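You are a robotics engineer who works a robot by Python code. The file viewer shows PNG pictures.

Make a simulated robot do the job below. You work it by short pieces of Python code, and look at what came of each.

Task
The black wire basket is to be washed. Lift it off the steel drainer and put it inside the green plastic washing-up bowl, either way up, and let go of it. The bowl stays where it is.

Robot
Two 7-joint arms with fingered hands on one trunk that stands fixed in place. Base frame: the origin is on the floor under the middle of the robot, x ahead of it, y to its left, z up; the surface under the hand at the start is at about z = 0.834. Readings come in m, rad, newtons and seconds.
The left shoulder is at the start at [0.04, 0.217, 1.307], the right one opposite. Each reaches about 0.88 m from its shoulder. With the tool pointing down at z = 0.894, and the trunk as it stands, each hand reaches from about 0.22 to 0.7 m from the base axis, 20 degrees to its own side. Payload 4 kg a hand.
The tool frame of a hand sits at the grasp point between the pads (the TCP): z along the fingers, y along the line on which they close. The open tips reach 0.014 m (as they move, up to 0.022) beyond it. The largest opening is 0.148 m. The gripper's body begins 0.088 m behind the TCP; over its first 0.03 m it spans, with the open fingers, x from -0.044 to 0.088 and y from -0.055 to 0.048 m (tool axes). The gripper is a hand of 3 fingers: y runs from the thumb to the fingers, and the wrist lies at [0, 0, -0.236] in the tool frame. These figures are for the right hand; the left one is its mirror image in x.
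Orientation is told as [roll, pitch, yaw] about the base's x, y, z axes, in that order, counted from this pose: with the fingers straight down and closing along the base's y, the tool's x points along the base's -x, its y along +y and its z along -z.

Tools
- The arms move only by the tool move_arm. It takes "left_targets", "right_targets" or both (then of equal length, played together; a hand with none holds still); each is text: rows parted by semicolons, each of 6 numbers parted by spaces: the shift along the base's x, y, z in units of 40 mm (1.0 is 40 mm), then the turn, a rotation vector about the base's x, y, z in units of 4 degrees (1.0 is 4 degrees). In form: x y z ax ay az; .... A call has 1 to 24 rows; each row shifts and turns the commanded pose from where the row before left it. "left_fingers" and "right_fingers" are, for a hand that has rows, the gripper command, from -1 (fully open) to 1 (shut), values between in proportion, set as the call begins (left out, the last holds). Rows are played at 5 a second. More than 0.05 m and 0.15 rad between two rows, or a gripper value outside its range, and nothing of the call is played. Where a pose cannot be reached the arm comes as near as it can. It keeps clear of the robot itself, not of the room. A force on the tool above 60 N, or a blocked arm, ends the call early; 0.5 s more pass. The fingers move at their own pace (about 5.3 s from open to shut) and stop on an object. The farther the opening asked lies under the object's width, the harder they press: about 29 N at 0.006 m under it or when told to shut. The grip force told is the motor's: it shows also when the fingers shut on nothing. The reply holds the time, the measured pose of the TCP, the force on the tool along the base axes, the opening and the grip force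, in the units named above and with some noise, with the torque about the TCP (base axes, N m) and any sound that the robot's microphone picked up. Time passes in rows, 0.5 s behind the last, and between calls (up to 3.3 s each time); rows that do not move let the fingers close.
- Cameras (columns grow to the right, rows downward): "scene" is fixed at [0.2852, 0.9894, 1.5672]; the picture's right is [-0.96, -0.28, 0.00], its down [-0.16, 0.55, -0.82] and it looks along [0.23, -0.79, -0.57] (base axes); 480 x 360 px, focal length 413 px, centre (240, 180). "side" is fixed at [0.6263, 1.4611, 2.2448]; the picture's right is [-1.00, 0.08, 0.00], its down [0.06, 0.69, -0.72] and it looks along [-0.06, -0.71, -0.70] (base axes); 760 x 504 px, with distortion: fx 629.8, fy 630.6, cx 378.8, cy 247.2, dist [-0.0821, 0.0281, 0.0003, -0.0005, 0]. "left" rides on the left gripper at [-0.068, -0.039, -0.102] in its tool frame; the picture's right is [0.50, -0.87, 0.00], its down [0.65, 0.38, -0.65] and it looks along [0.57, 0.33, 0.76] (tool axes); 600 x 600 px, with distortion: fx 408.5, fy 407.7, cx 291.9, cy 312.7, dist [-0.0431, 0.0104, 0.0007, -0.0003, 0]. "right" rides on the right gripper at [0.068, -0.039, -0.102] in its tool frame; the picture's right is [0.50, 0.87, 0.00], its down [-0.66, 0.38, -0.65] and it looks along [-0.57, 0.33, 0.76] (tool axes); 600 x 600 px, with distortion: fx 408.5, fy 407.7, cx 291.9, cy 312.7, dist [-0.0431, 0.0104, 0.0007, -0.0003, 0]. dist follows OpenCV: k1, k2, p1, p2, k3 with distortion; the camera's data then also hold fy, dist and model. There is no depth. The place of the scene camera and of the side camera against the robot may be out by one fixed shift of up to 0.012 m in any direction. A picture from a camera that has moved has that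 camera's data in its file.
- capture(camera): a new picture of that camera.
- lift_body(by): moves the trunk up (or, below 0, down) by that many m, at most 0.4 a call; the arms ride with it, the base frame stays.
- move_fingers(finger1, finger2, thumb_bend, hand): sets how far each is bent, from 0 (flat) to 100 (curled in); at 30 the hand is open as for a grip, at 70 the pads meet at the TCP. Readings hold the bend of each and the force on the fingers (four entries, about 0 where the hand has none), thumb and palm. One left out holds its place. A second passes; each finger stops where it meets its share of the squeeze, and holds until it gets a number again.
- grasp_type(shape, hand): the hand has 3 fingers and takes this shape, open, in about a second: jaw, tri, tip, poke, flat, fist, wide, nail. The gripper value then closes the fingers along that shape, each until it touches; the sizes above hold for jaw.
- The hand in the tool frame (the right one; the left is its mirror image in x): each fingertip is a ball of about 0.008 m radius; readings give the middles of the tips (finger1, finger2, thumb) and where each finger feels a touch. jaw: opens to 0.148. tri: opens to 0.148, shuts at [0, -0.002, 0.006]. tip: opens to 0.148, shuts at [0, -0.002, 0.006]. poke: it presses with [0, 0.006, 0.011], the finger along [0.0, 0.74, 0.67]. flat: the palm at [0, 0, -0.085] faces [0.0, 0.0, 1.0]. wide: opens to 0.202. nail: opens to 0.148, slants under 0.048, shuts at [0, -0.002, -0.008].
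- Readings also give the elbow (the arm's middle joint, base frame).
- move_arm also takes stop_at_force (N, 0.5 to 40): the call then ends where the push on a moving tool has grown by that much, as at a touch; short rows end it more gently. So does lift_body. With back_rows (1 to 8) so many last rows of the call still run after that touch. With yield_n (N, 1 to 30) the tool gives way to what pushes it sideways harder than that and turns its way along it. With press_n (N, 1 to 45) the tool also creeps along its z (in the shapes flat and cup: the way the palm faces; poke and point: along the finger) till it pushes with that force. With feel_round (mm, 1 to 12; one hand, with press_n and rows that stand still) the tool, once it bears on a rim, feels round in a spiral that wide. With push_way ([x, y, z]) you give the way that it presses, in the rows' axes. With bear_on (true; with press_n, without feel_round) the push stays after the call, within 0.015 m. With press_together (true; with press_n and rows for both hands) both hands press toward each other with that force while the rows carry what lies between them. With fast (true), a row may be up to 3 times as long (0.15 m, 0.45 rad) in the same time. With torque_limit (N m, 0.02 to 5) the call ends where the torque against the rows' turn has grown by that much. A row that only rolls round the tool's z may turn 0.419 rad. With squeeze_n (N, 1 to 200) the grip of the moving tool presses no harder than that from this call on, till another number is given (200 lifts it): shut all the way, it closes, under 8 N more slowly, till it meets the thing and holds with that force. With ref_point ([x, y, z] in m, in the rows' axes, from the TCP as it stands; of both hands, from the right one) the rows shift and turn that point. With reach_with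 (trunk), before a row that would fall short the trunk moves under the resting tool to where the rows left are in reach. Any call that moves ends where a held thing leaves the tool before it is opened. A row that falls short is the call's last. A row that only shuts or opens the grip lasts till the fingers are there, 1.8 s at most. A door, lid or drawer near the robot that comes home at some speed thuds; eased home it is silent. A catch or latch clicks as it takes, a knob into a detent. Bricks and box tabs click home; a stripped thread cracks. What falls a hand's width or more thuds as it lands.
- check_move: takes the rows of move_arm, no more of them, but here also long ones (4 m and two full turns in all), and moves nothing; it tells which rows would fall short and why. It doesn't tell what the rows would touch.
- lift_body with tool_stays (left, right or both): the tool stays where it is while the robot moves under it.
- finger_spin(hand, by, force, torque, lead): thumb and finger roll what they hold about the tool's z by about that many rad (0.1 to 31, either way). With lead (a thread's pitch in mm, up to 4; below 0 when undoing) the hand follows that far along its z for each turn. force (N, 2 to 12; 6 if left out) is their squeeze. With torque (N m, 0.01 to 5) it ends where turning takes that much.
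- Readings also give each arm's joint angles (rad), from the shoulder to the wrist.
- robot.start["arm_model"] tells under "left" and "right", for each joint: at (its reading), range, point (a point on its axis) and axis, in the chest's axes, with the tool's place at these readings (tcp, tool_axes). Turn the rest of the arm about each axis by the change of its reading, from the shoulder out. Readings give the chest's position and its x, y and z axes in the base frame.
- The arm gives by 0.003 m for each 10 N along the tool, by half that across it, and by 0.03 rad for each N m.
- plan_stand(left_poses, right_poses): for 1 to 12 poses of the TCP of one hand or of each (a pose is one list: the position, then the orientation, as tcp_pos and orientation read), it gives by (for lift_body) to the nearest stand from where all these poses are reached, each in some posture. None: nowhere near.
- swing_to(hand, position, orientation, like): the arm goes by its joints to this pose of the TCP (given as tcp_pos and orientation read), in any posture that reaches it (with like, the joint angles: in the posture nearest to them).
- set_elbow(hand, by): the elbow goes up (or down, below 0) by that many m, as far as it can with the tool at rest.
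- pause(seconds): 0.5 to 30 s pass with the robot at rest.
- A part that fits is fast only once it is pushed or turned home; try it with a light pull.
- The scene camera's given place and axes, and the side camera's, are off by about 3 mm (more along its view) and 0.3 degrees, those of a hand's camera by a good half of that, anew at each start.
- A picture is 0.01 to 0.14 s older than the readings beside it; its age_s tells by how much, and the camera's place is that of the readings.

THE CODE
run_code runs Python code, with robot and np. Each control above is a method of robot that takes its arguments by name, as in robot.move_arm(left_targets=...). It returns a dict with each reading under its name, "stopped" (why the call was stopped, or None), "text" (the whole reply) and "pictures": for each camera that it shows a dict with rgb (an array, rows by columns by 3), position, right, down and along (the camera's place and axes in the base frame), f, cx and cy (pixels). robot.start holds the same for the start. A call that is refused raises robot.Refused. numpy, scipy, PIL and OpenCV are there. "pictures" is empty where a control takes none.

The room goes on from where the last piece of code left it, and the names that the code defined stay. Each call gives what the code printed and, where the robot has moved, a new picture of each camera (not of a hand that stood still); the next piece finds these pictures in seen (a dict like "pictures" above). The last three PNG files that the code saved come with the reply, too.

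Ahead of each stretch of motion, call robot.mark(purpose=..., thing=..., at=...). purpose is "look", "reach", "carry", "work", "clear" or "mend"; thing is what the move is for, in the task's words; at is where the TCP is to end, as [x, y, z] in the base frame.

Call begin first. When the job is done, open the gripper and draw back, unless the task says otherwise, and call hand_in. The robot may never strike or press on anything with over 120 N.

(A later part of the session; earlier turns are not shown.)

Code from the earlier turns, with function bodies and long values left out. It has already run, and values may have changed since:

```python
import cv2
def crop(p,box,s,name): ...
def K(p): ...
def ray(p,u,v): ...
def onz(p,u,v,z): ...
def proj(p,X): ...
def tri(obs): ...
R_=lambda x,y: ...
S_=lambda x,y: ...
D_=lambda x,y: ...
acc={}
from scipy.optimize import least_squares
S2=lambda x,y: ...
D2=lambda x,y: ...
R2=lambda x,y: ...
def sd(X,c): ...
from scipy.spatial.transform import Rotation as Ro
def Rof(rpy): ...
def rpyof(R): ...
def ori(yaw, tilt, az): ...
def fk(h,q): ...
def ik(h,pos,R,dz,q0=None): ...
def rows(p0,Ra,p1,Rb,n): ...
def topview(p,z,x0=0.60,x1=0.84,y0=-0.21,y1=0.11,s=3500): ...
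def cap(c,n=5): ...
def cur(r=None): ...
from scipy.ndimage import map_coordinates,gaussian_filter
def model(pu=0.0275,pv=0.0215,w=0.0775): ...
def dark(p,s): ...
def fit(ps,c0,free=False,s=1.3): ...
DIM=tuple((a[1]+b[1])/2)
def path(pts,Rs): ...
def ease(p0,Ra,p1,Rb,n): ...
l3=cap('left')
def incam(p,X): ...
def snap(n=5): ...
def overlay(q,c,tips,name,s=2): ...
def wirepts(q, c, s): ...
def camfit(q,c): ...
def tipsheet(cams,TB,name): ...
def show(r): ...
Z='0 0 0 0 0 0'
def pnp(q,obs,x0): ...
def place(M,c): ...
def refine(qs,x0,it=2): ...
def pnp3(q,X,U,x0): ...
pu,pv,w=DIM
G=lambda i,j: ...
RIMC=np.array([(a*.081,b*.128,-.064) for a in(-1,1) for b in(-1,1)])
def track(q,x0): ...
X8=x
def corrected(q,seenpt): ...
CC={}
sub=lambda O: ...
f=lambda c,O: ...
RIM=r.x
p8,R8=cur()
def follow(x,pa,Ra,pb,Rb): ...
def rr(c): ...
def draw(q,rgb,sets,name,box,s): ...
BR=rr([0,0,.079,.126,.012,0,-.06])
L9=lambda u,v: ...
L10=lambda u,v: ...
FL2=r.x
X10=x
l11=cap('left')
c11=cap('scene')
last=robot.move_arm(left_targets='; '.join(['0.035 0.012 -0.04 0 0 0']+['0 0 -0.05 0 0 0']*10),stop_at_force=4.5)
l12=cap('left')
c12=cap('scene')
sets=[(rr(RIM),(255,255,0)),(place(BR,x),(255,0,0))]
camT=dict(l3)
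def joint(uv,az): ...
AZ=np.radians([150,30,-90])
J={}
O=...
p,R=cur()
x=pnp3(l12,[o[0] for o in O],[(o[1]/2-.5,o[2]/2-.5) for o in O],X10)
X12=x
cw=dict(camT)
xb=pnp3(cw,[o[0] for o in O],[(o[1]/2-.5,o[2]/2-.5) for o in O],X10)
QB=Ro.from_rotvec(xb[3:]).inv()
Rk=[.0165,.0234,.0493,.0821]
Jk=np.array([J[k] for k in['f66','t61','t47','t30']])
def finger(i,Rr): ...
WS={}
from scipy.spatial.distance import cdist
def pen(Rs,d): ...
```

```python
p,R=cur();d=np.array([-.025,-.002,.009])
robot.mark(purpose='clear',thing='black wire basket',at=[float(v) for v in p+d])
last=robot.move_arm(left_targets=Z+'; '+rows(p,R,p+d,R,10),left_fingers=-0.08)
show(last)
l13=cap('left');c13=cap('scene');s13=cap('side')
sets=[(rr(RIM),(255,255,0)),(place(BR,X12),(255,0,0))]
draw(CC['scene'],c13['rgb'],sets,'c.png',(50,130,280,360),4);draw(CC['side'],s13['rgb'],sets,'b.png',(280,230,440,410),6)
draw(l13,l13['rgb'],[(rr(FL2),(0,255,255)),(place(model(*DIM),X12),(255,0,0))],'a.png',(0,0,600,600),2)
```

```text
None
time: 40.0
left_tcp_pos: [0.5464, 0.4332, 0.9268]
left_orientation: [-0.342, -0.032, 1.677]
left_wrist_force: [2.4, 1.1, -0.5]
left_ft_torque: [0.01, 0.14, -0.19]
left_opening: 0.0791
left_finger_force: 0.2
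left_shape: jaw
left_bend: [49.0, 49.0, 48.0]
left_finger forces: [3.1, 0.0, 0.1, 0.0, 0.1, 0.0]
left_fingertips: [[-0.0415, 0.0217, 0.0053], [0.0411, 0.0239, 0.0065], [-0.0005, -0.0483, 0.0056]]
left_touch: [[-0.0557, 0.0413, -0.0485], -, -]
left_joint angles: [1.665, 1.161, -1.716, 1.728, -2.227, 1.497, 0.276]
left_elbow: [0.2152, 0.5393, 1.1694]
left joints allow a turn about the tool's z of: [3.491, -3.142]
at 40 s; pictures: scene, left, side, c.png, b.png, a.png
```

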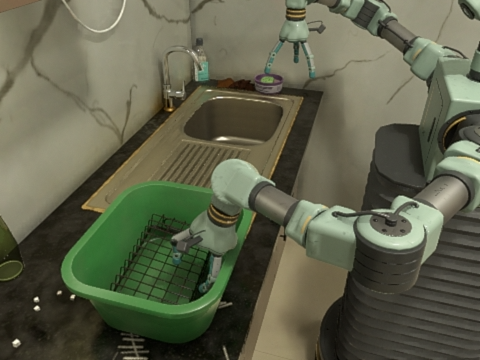

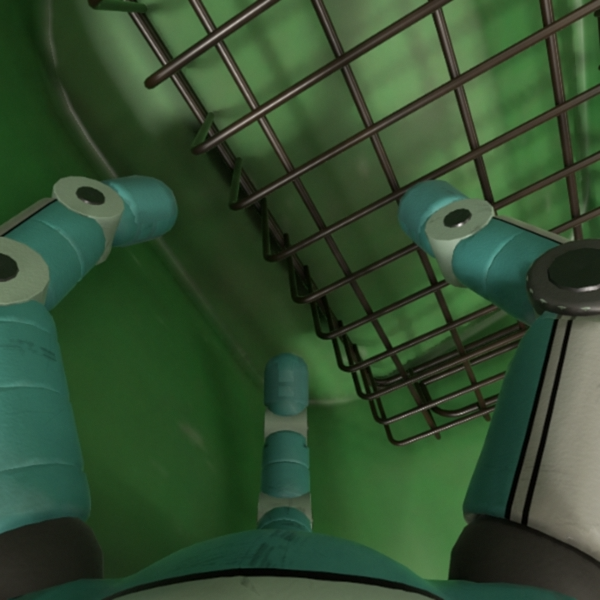

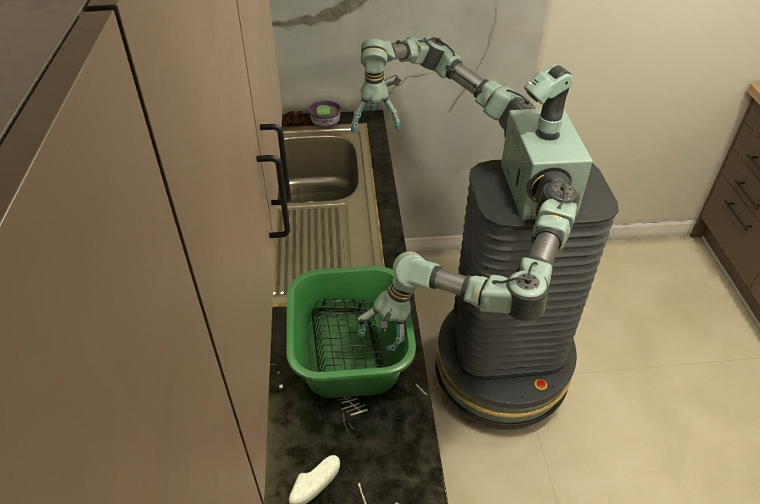

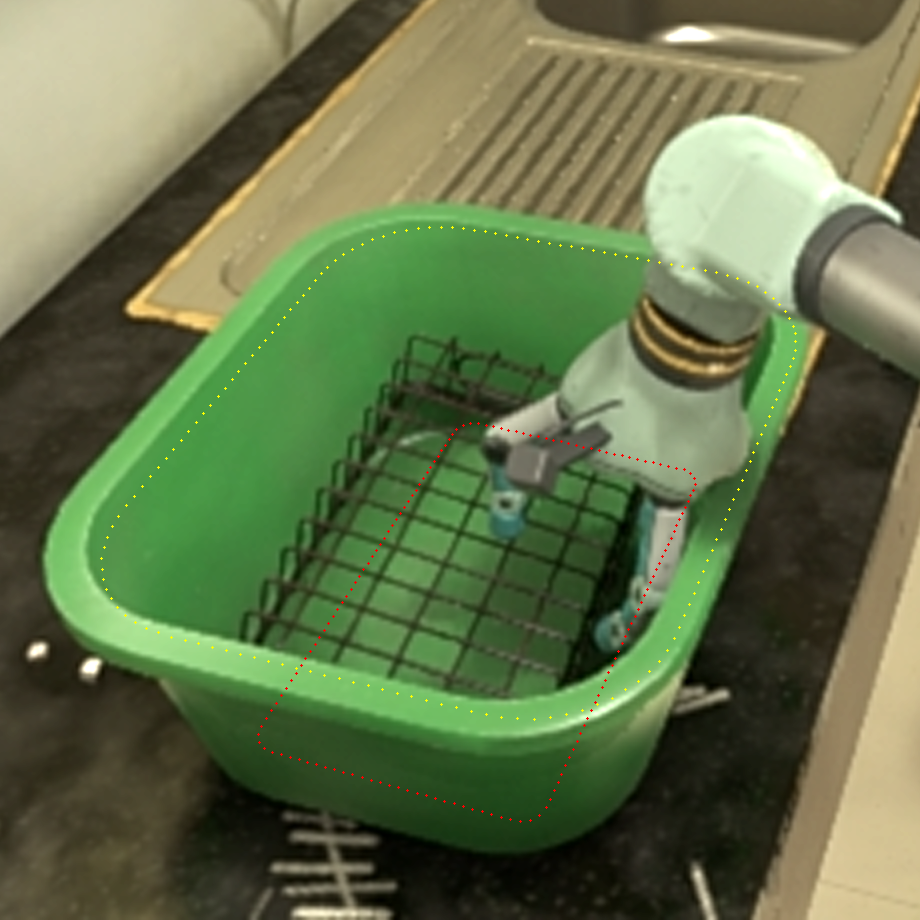

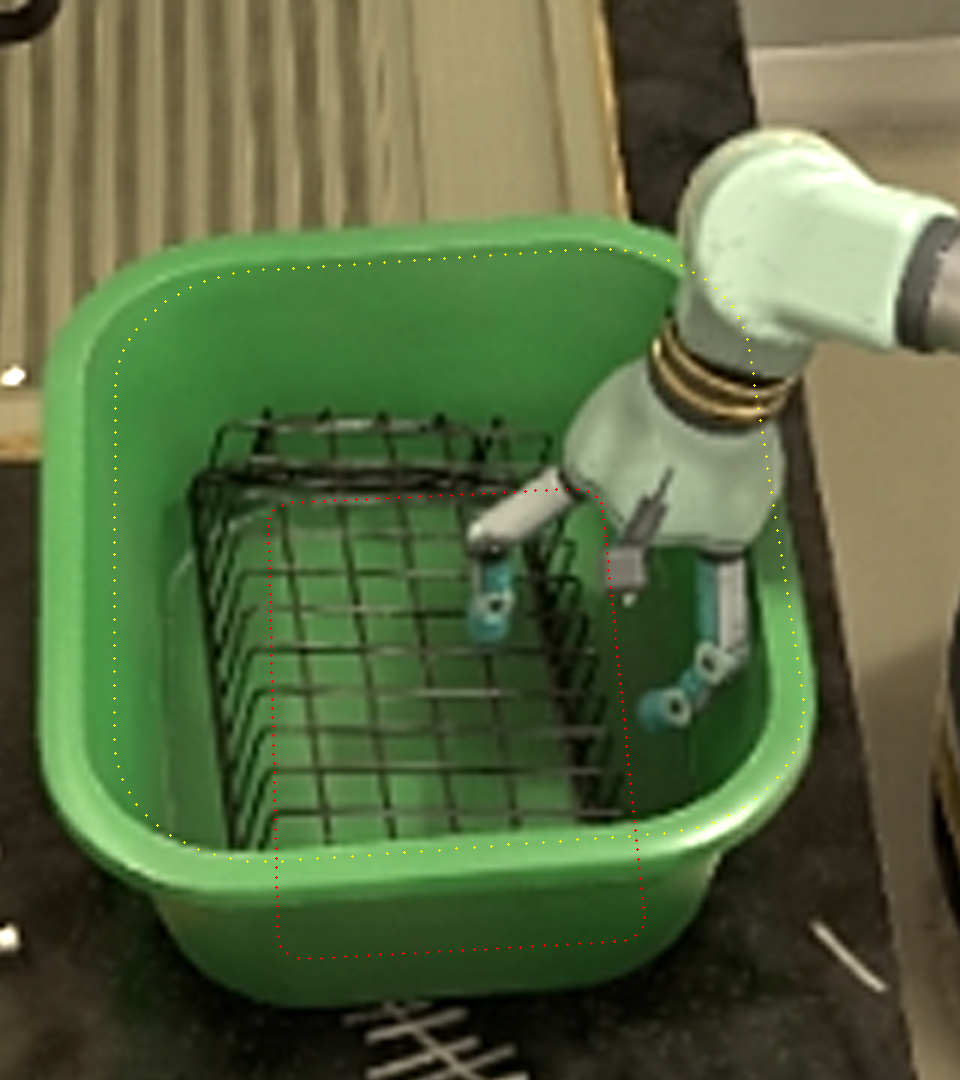

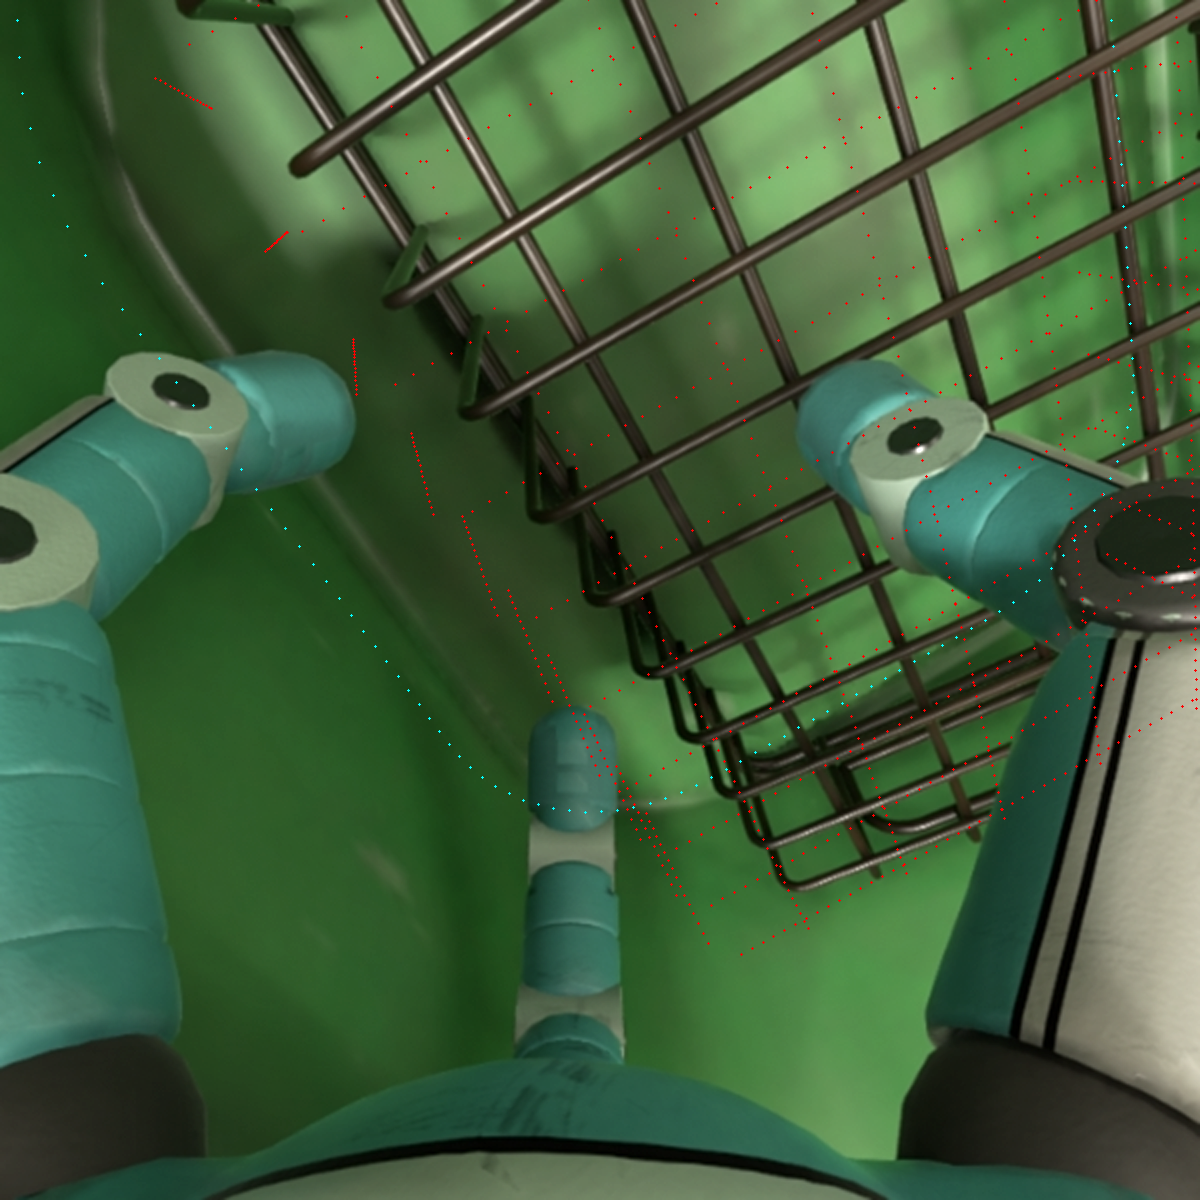

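```python
S3=lambda x,y:(CC['scene'],50+x/4-.5,130+y/4-.5);D3=lambda x,y:(CC['side'],280+x/6-.5,230+y/6-.5)
# shift of the bowl: rectify the rim's plane in the old and new pictures and match them
def rect(q,rgb):
    d=dict(q);d['rgb']=rgb;ys=np.arange(.22,.64,.001);xs=np.arange(.40,.82,.001);Y,X=np.meshgrid(ys,xs)
    uv=proj(d,np.c_[X.ravel(),Y.ravel(),np.full(X.size,RIM[6])]).reshape(*X.shape,2).astype(np.float32)
    return cv2.remap(rgb,uv[...,0],uv[...,1],cv2.INTER_CUBIC)
def bowlshift(k,rgb,xmin=0.58):
    A=rect(CC[k],acc[k]['rgb']).astype(float);Bm=rect(CC[k],rgb).astype(float)
    pts=np.vstack([rr(RIM+[0,0,e,e,e,0,0]) for e in np.arange(-.008,.024,.002)]);pts=pts[pts[:,0]>xmin];x=np.zeros(3)
    for s in (8,3,1.5):
        fa,fb=[gaussian_filter(M[...,1]-M[...,0],s) for M in (A,Bm)]
        g=lambda M,X:map_coordinates(M,[(X[:,0]-.4)*1000,(X[:,1]-.22)*1000],order=1)
        c=np.r_[RIM[:2],0]
        x=least_squares(lambda x:g(fb,Ro.from_euler('z',x[2]).apply(pts-c)+c+[x[0],x[1],0])-g(fa,pts),x,loss='soft_l1',f_scale=3,x_scale=[.001,.001,.01]).x
    return x
print(bowlshift('side',s13['rgb']),bowlshift('scene',c13['rgb']))
O=[(G(-2,3),432,72),(G(-2,2),518,225),(G(-2,1),590,350),(G(-2,0),650,467),(G(-2,-1),702,556),(G(-1,2),688,120),(G(-1,1),745,263),(G(0,2),875,10),(G(0,1),915,165),(G(0,0),953,307),(G(1,1),1100,62),(G(1,0),1120,222),(G(1,-1),1138,345),
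((-w,4*pv,-.057),290,18),((-w,2*pv,-.057),422,230),((-w,pv,-.057),478,318)]
x=pnp3(l13,[o[0] for o in O],[(o[1]/2-.5,o[2]/2-.5) for o in O],X12);print(x,np.degrees(x[3:]));X13=x
print(place(RIMC,x),place(RIMC*[1,1,0],x))
p,R=cur();tips=p+np.array(last['left_fingertips'])@R.T;print(Ro.from_rotvec(x[3:]).inv().apply(tips-x[:3]),p+R@[-0.0557,0.0413,-0.0485],p+R@[0.0557,0.0413,-0.0485])
draw(l13,l13['rgb'],[(place(model(*DIM),x),(255,0,0))],'a.png',(0,0,600,600),2)
```

```text
[ 0.0132 -0.0056  0.0091] [ 0.0133 -0.006   0.0081]
res 3.7422943288301553
[ 0.6178  0.4406  0.9211  0.0104 -0.2413  0.0632] [  0.5956 -13.8229   3.6187]
[[0.5627 0.309  0.8393]
 [0.5464 0.5645 0.84  ]
 [0.7197 0.3189 0.878 ]
 [0.7033 0.5744 0.8787]] [[0.5474 0.3079 0.9014]
 [0.5311 0.5633 0.9021]
 [0.7044 0.3178 0.9401]
 [0.6881 0.5733 0.9408]]
[[-0.0907  0.0382  0.0168]
 [-0.09   -0.0443  0.0122]
 [-0.0197 -0.0006  0.0219]] [0.4857 0.4817 0.9604] [0.4975 0.371  0.9568]
at 40 s; pictures: a.png
```

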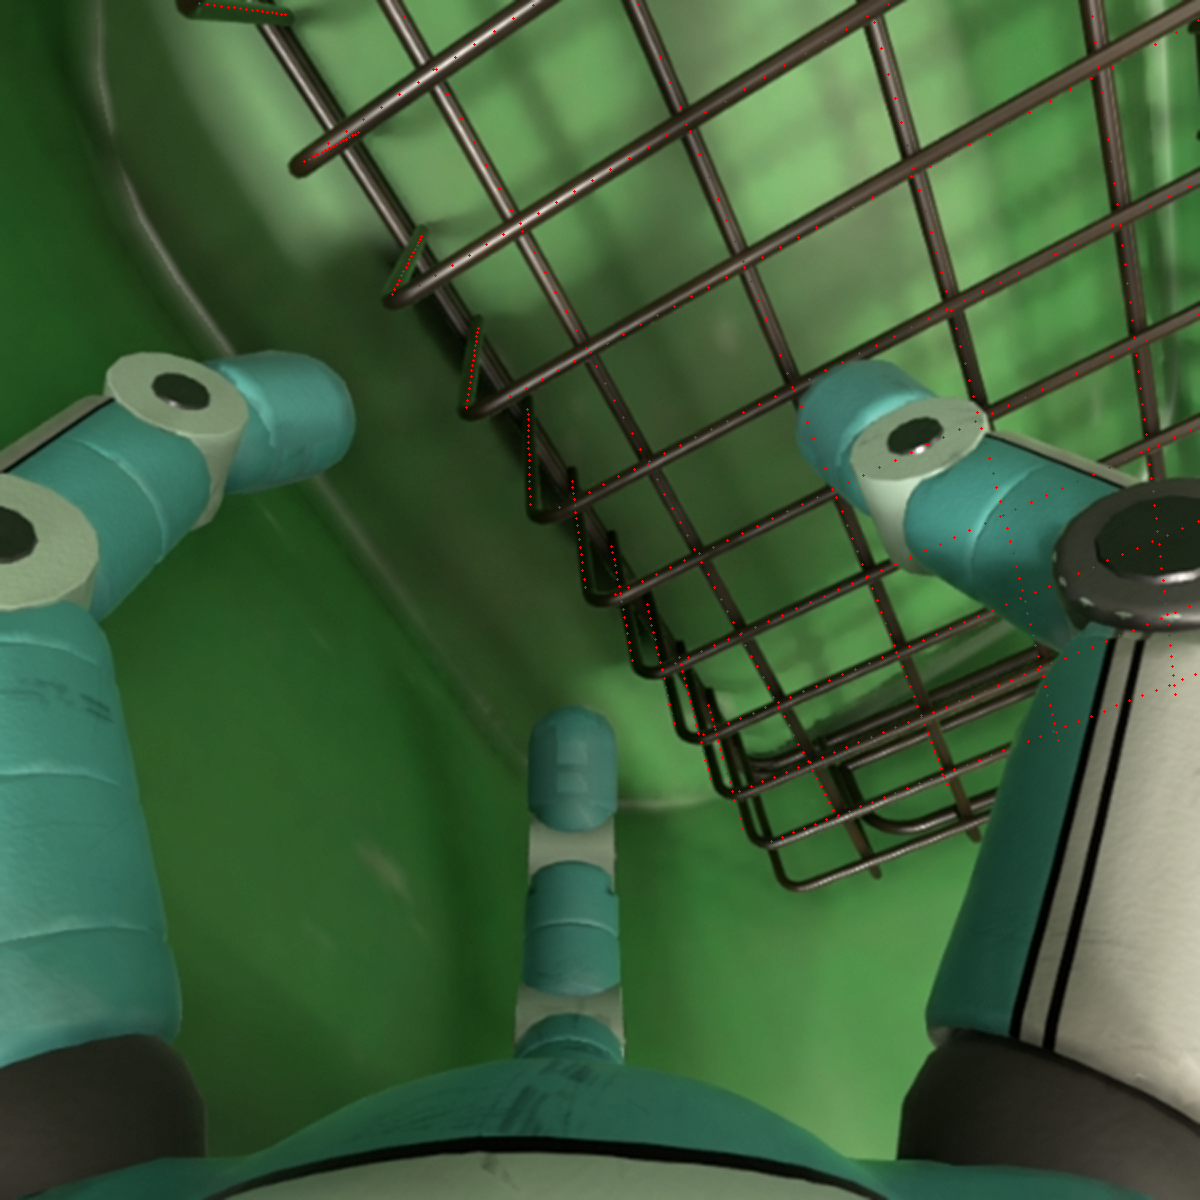

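```python
p,R=cur()
offs_=[(0,0),(.004,.005),(.009,.016),(.012,.033),(.013,.055),(.013,.080),(.012,.106),(.008,.132),(.002,.156),(-.005,.177),(-.012,.193),(-.017,.203),(-.02,.208)]
pts=[p+[a,0,b] for a,b in offs_]
robot.mark(purpose='clear',thing='black wire basket',at=[float(v) for v in pts[-1]])
last=robot.move_arm(left_targets=path(pts,[R]*len(pts)),left_fingers=-1)
show(last)
c14=cap('scene');s14=cap('side')
print(bowlshift('side',s14['rgb']),bowlshift('scene',c14['rgb']))
crop(c14,(50,130,280,360),4,'c.png');crop(s14,(280,230,440,410),6,'b.png')
```

```text
None
time: 42.8
left_tcp_pos: [0.5245, 0.4326, 1.1315]
left_orientation: [-0.34, -0.034, 1.682]
left_wrist_force: [-0.1, 0.5, -0.2]
left_ft_torque: [0.06, 0.02, 0.0]
left_opening: 0.1476
left_finger_force: 0.0
left_shape: jaw
left_bend: [29.0, 30.0, 28.0]
left_finger forces: [0.0, 0.0, 0.0, 0.0, 0.0, 0.0]
left_fingertips: [[-0.0723, 0.0413, 0.0059], [0.0714, 0.0408, 0.006], [-0.0001, -0.0825, 0.0055]]
left_joint angles: [2.135, 1.094, -1.712, 1.616, -2.206, 2.033, -0.073]
left_elbow: [0.2056, 0.5276, 1.2587]
left joints allow a turn about the tool's z of: [2.967, -3.491]
[ 0.0126 -0.0053  0.0124] [ 0.0126 -0.0058  0.0105]
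at 43 s; pictures: scene, left, side, c.png, b.png
```

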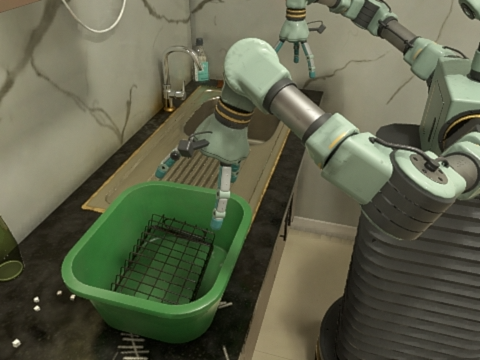

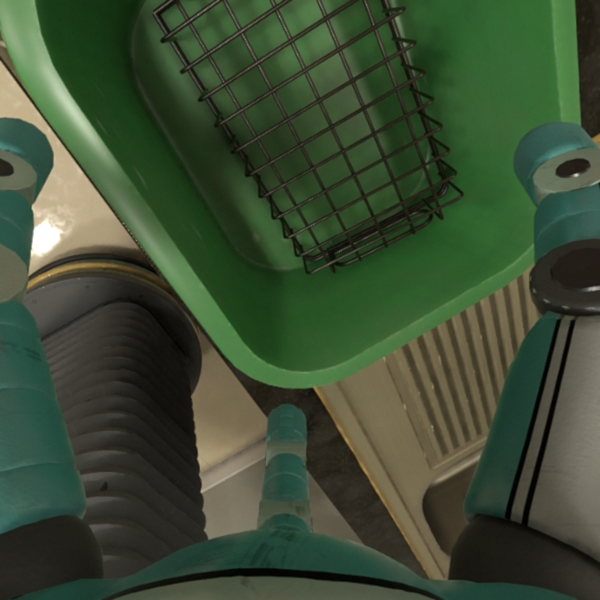

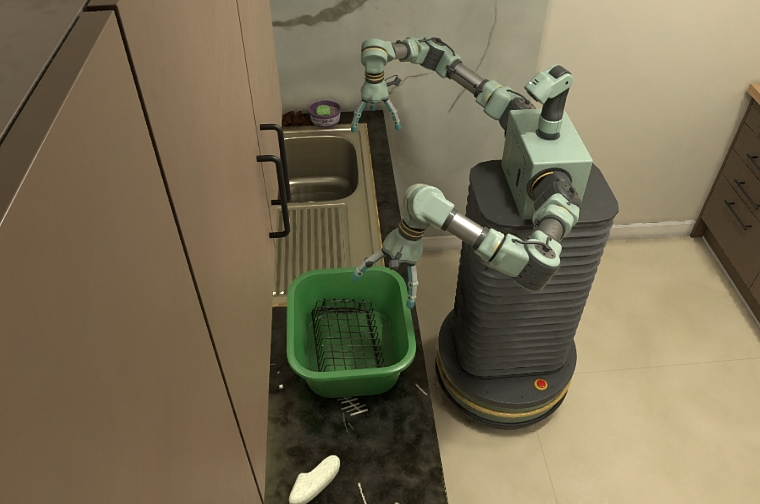

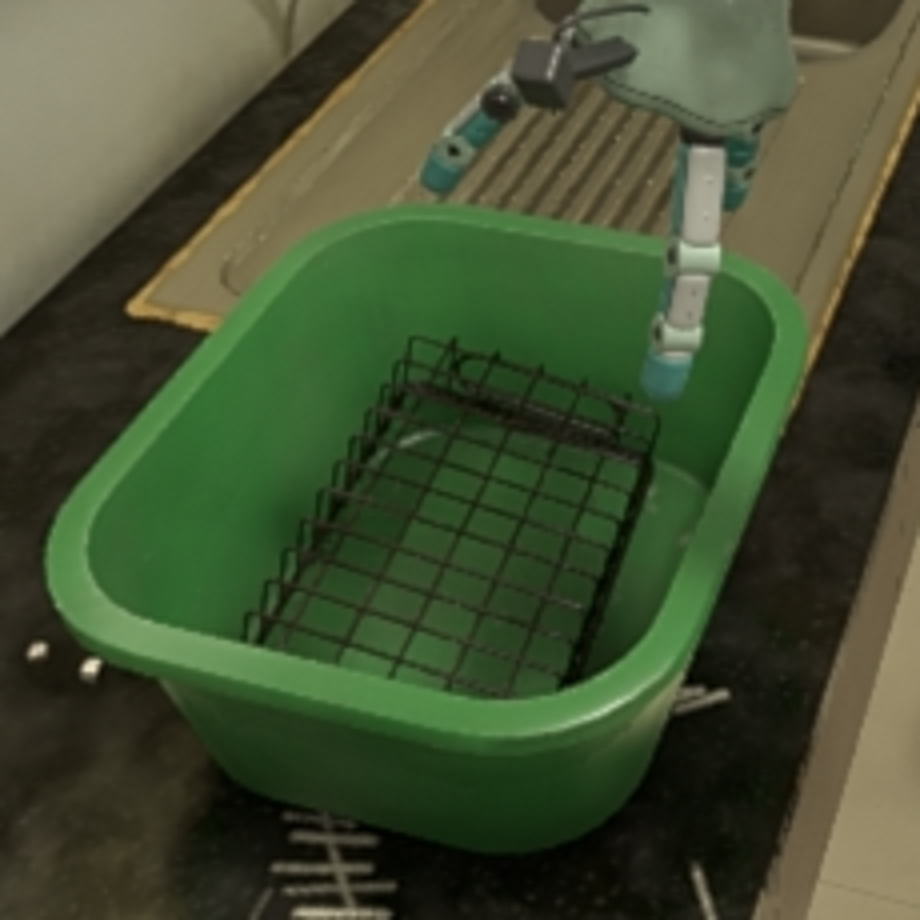

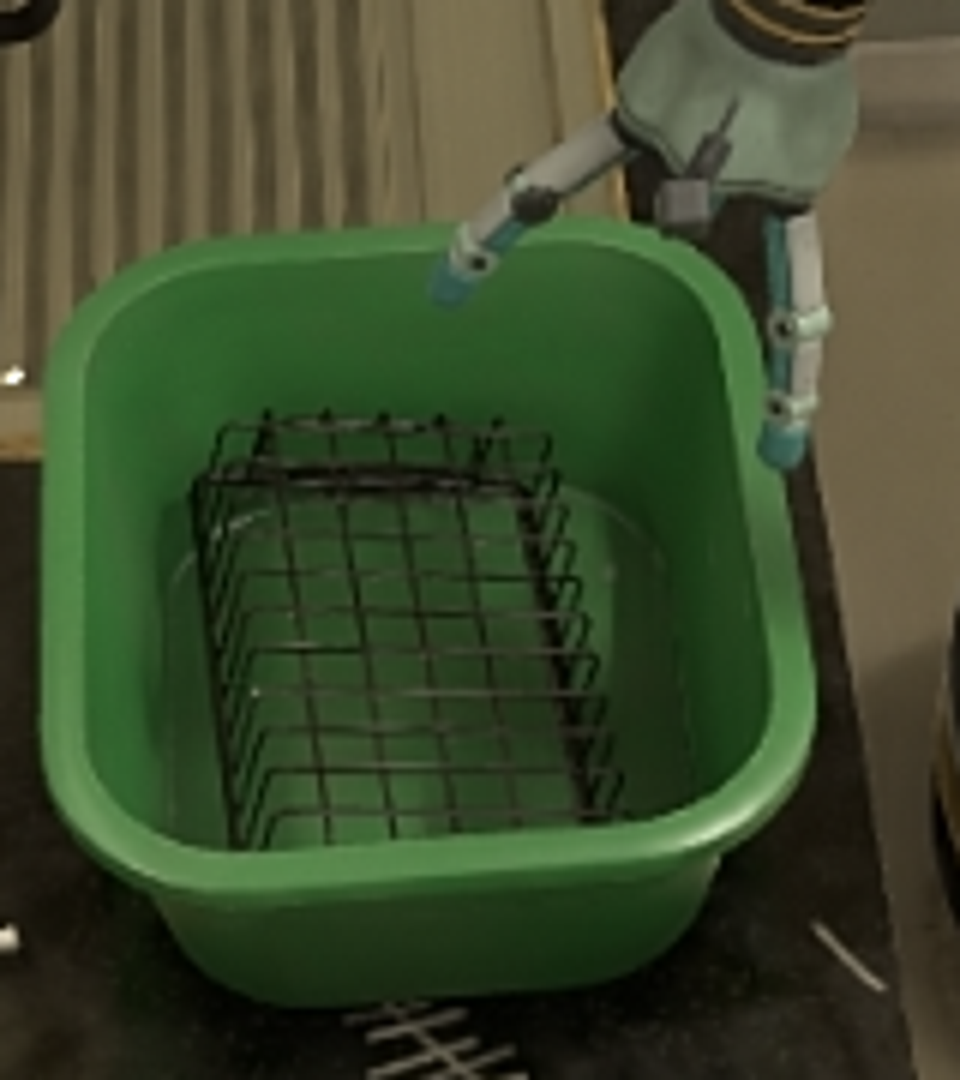

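Request:
hand_in()

```text
Handed in.
```

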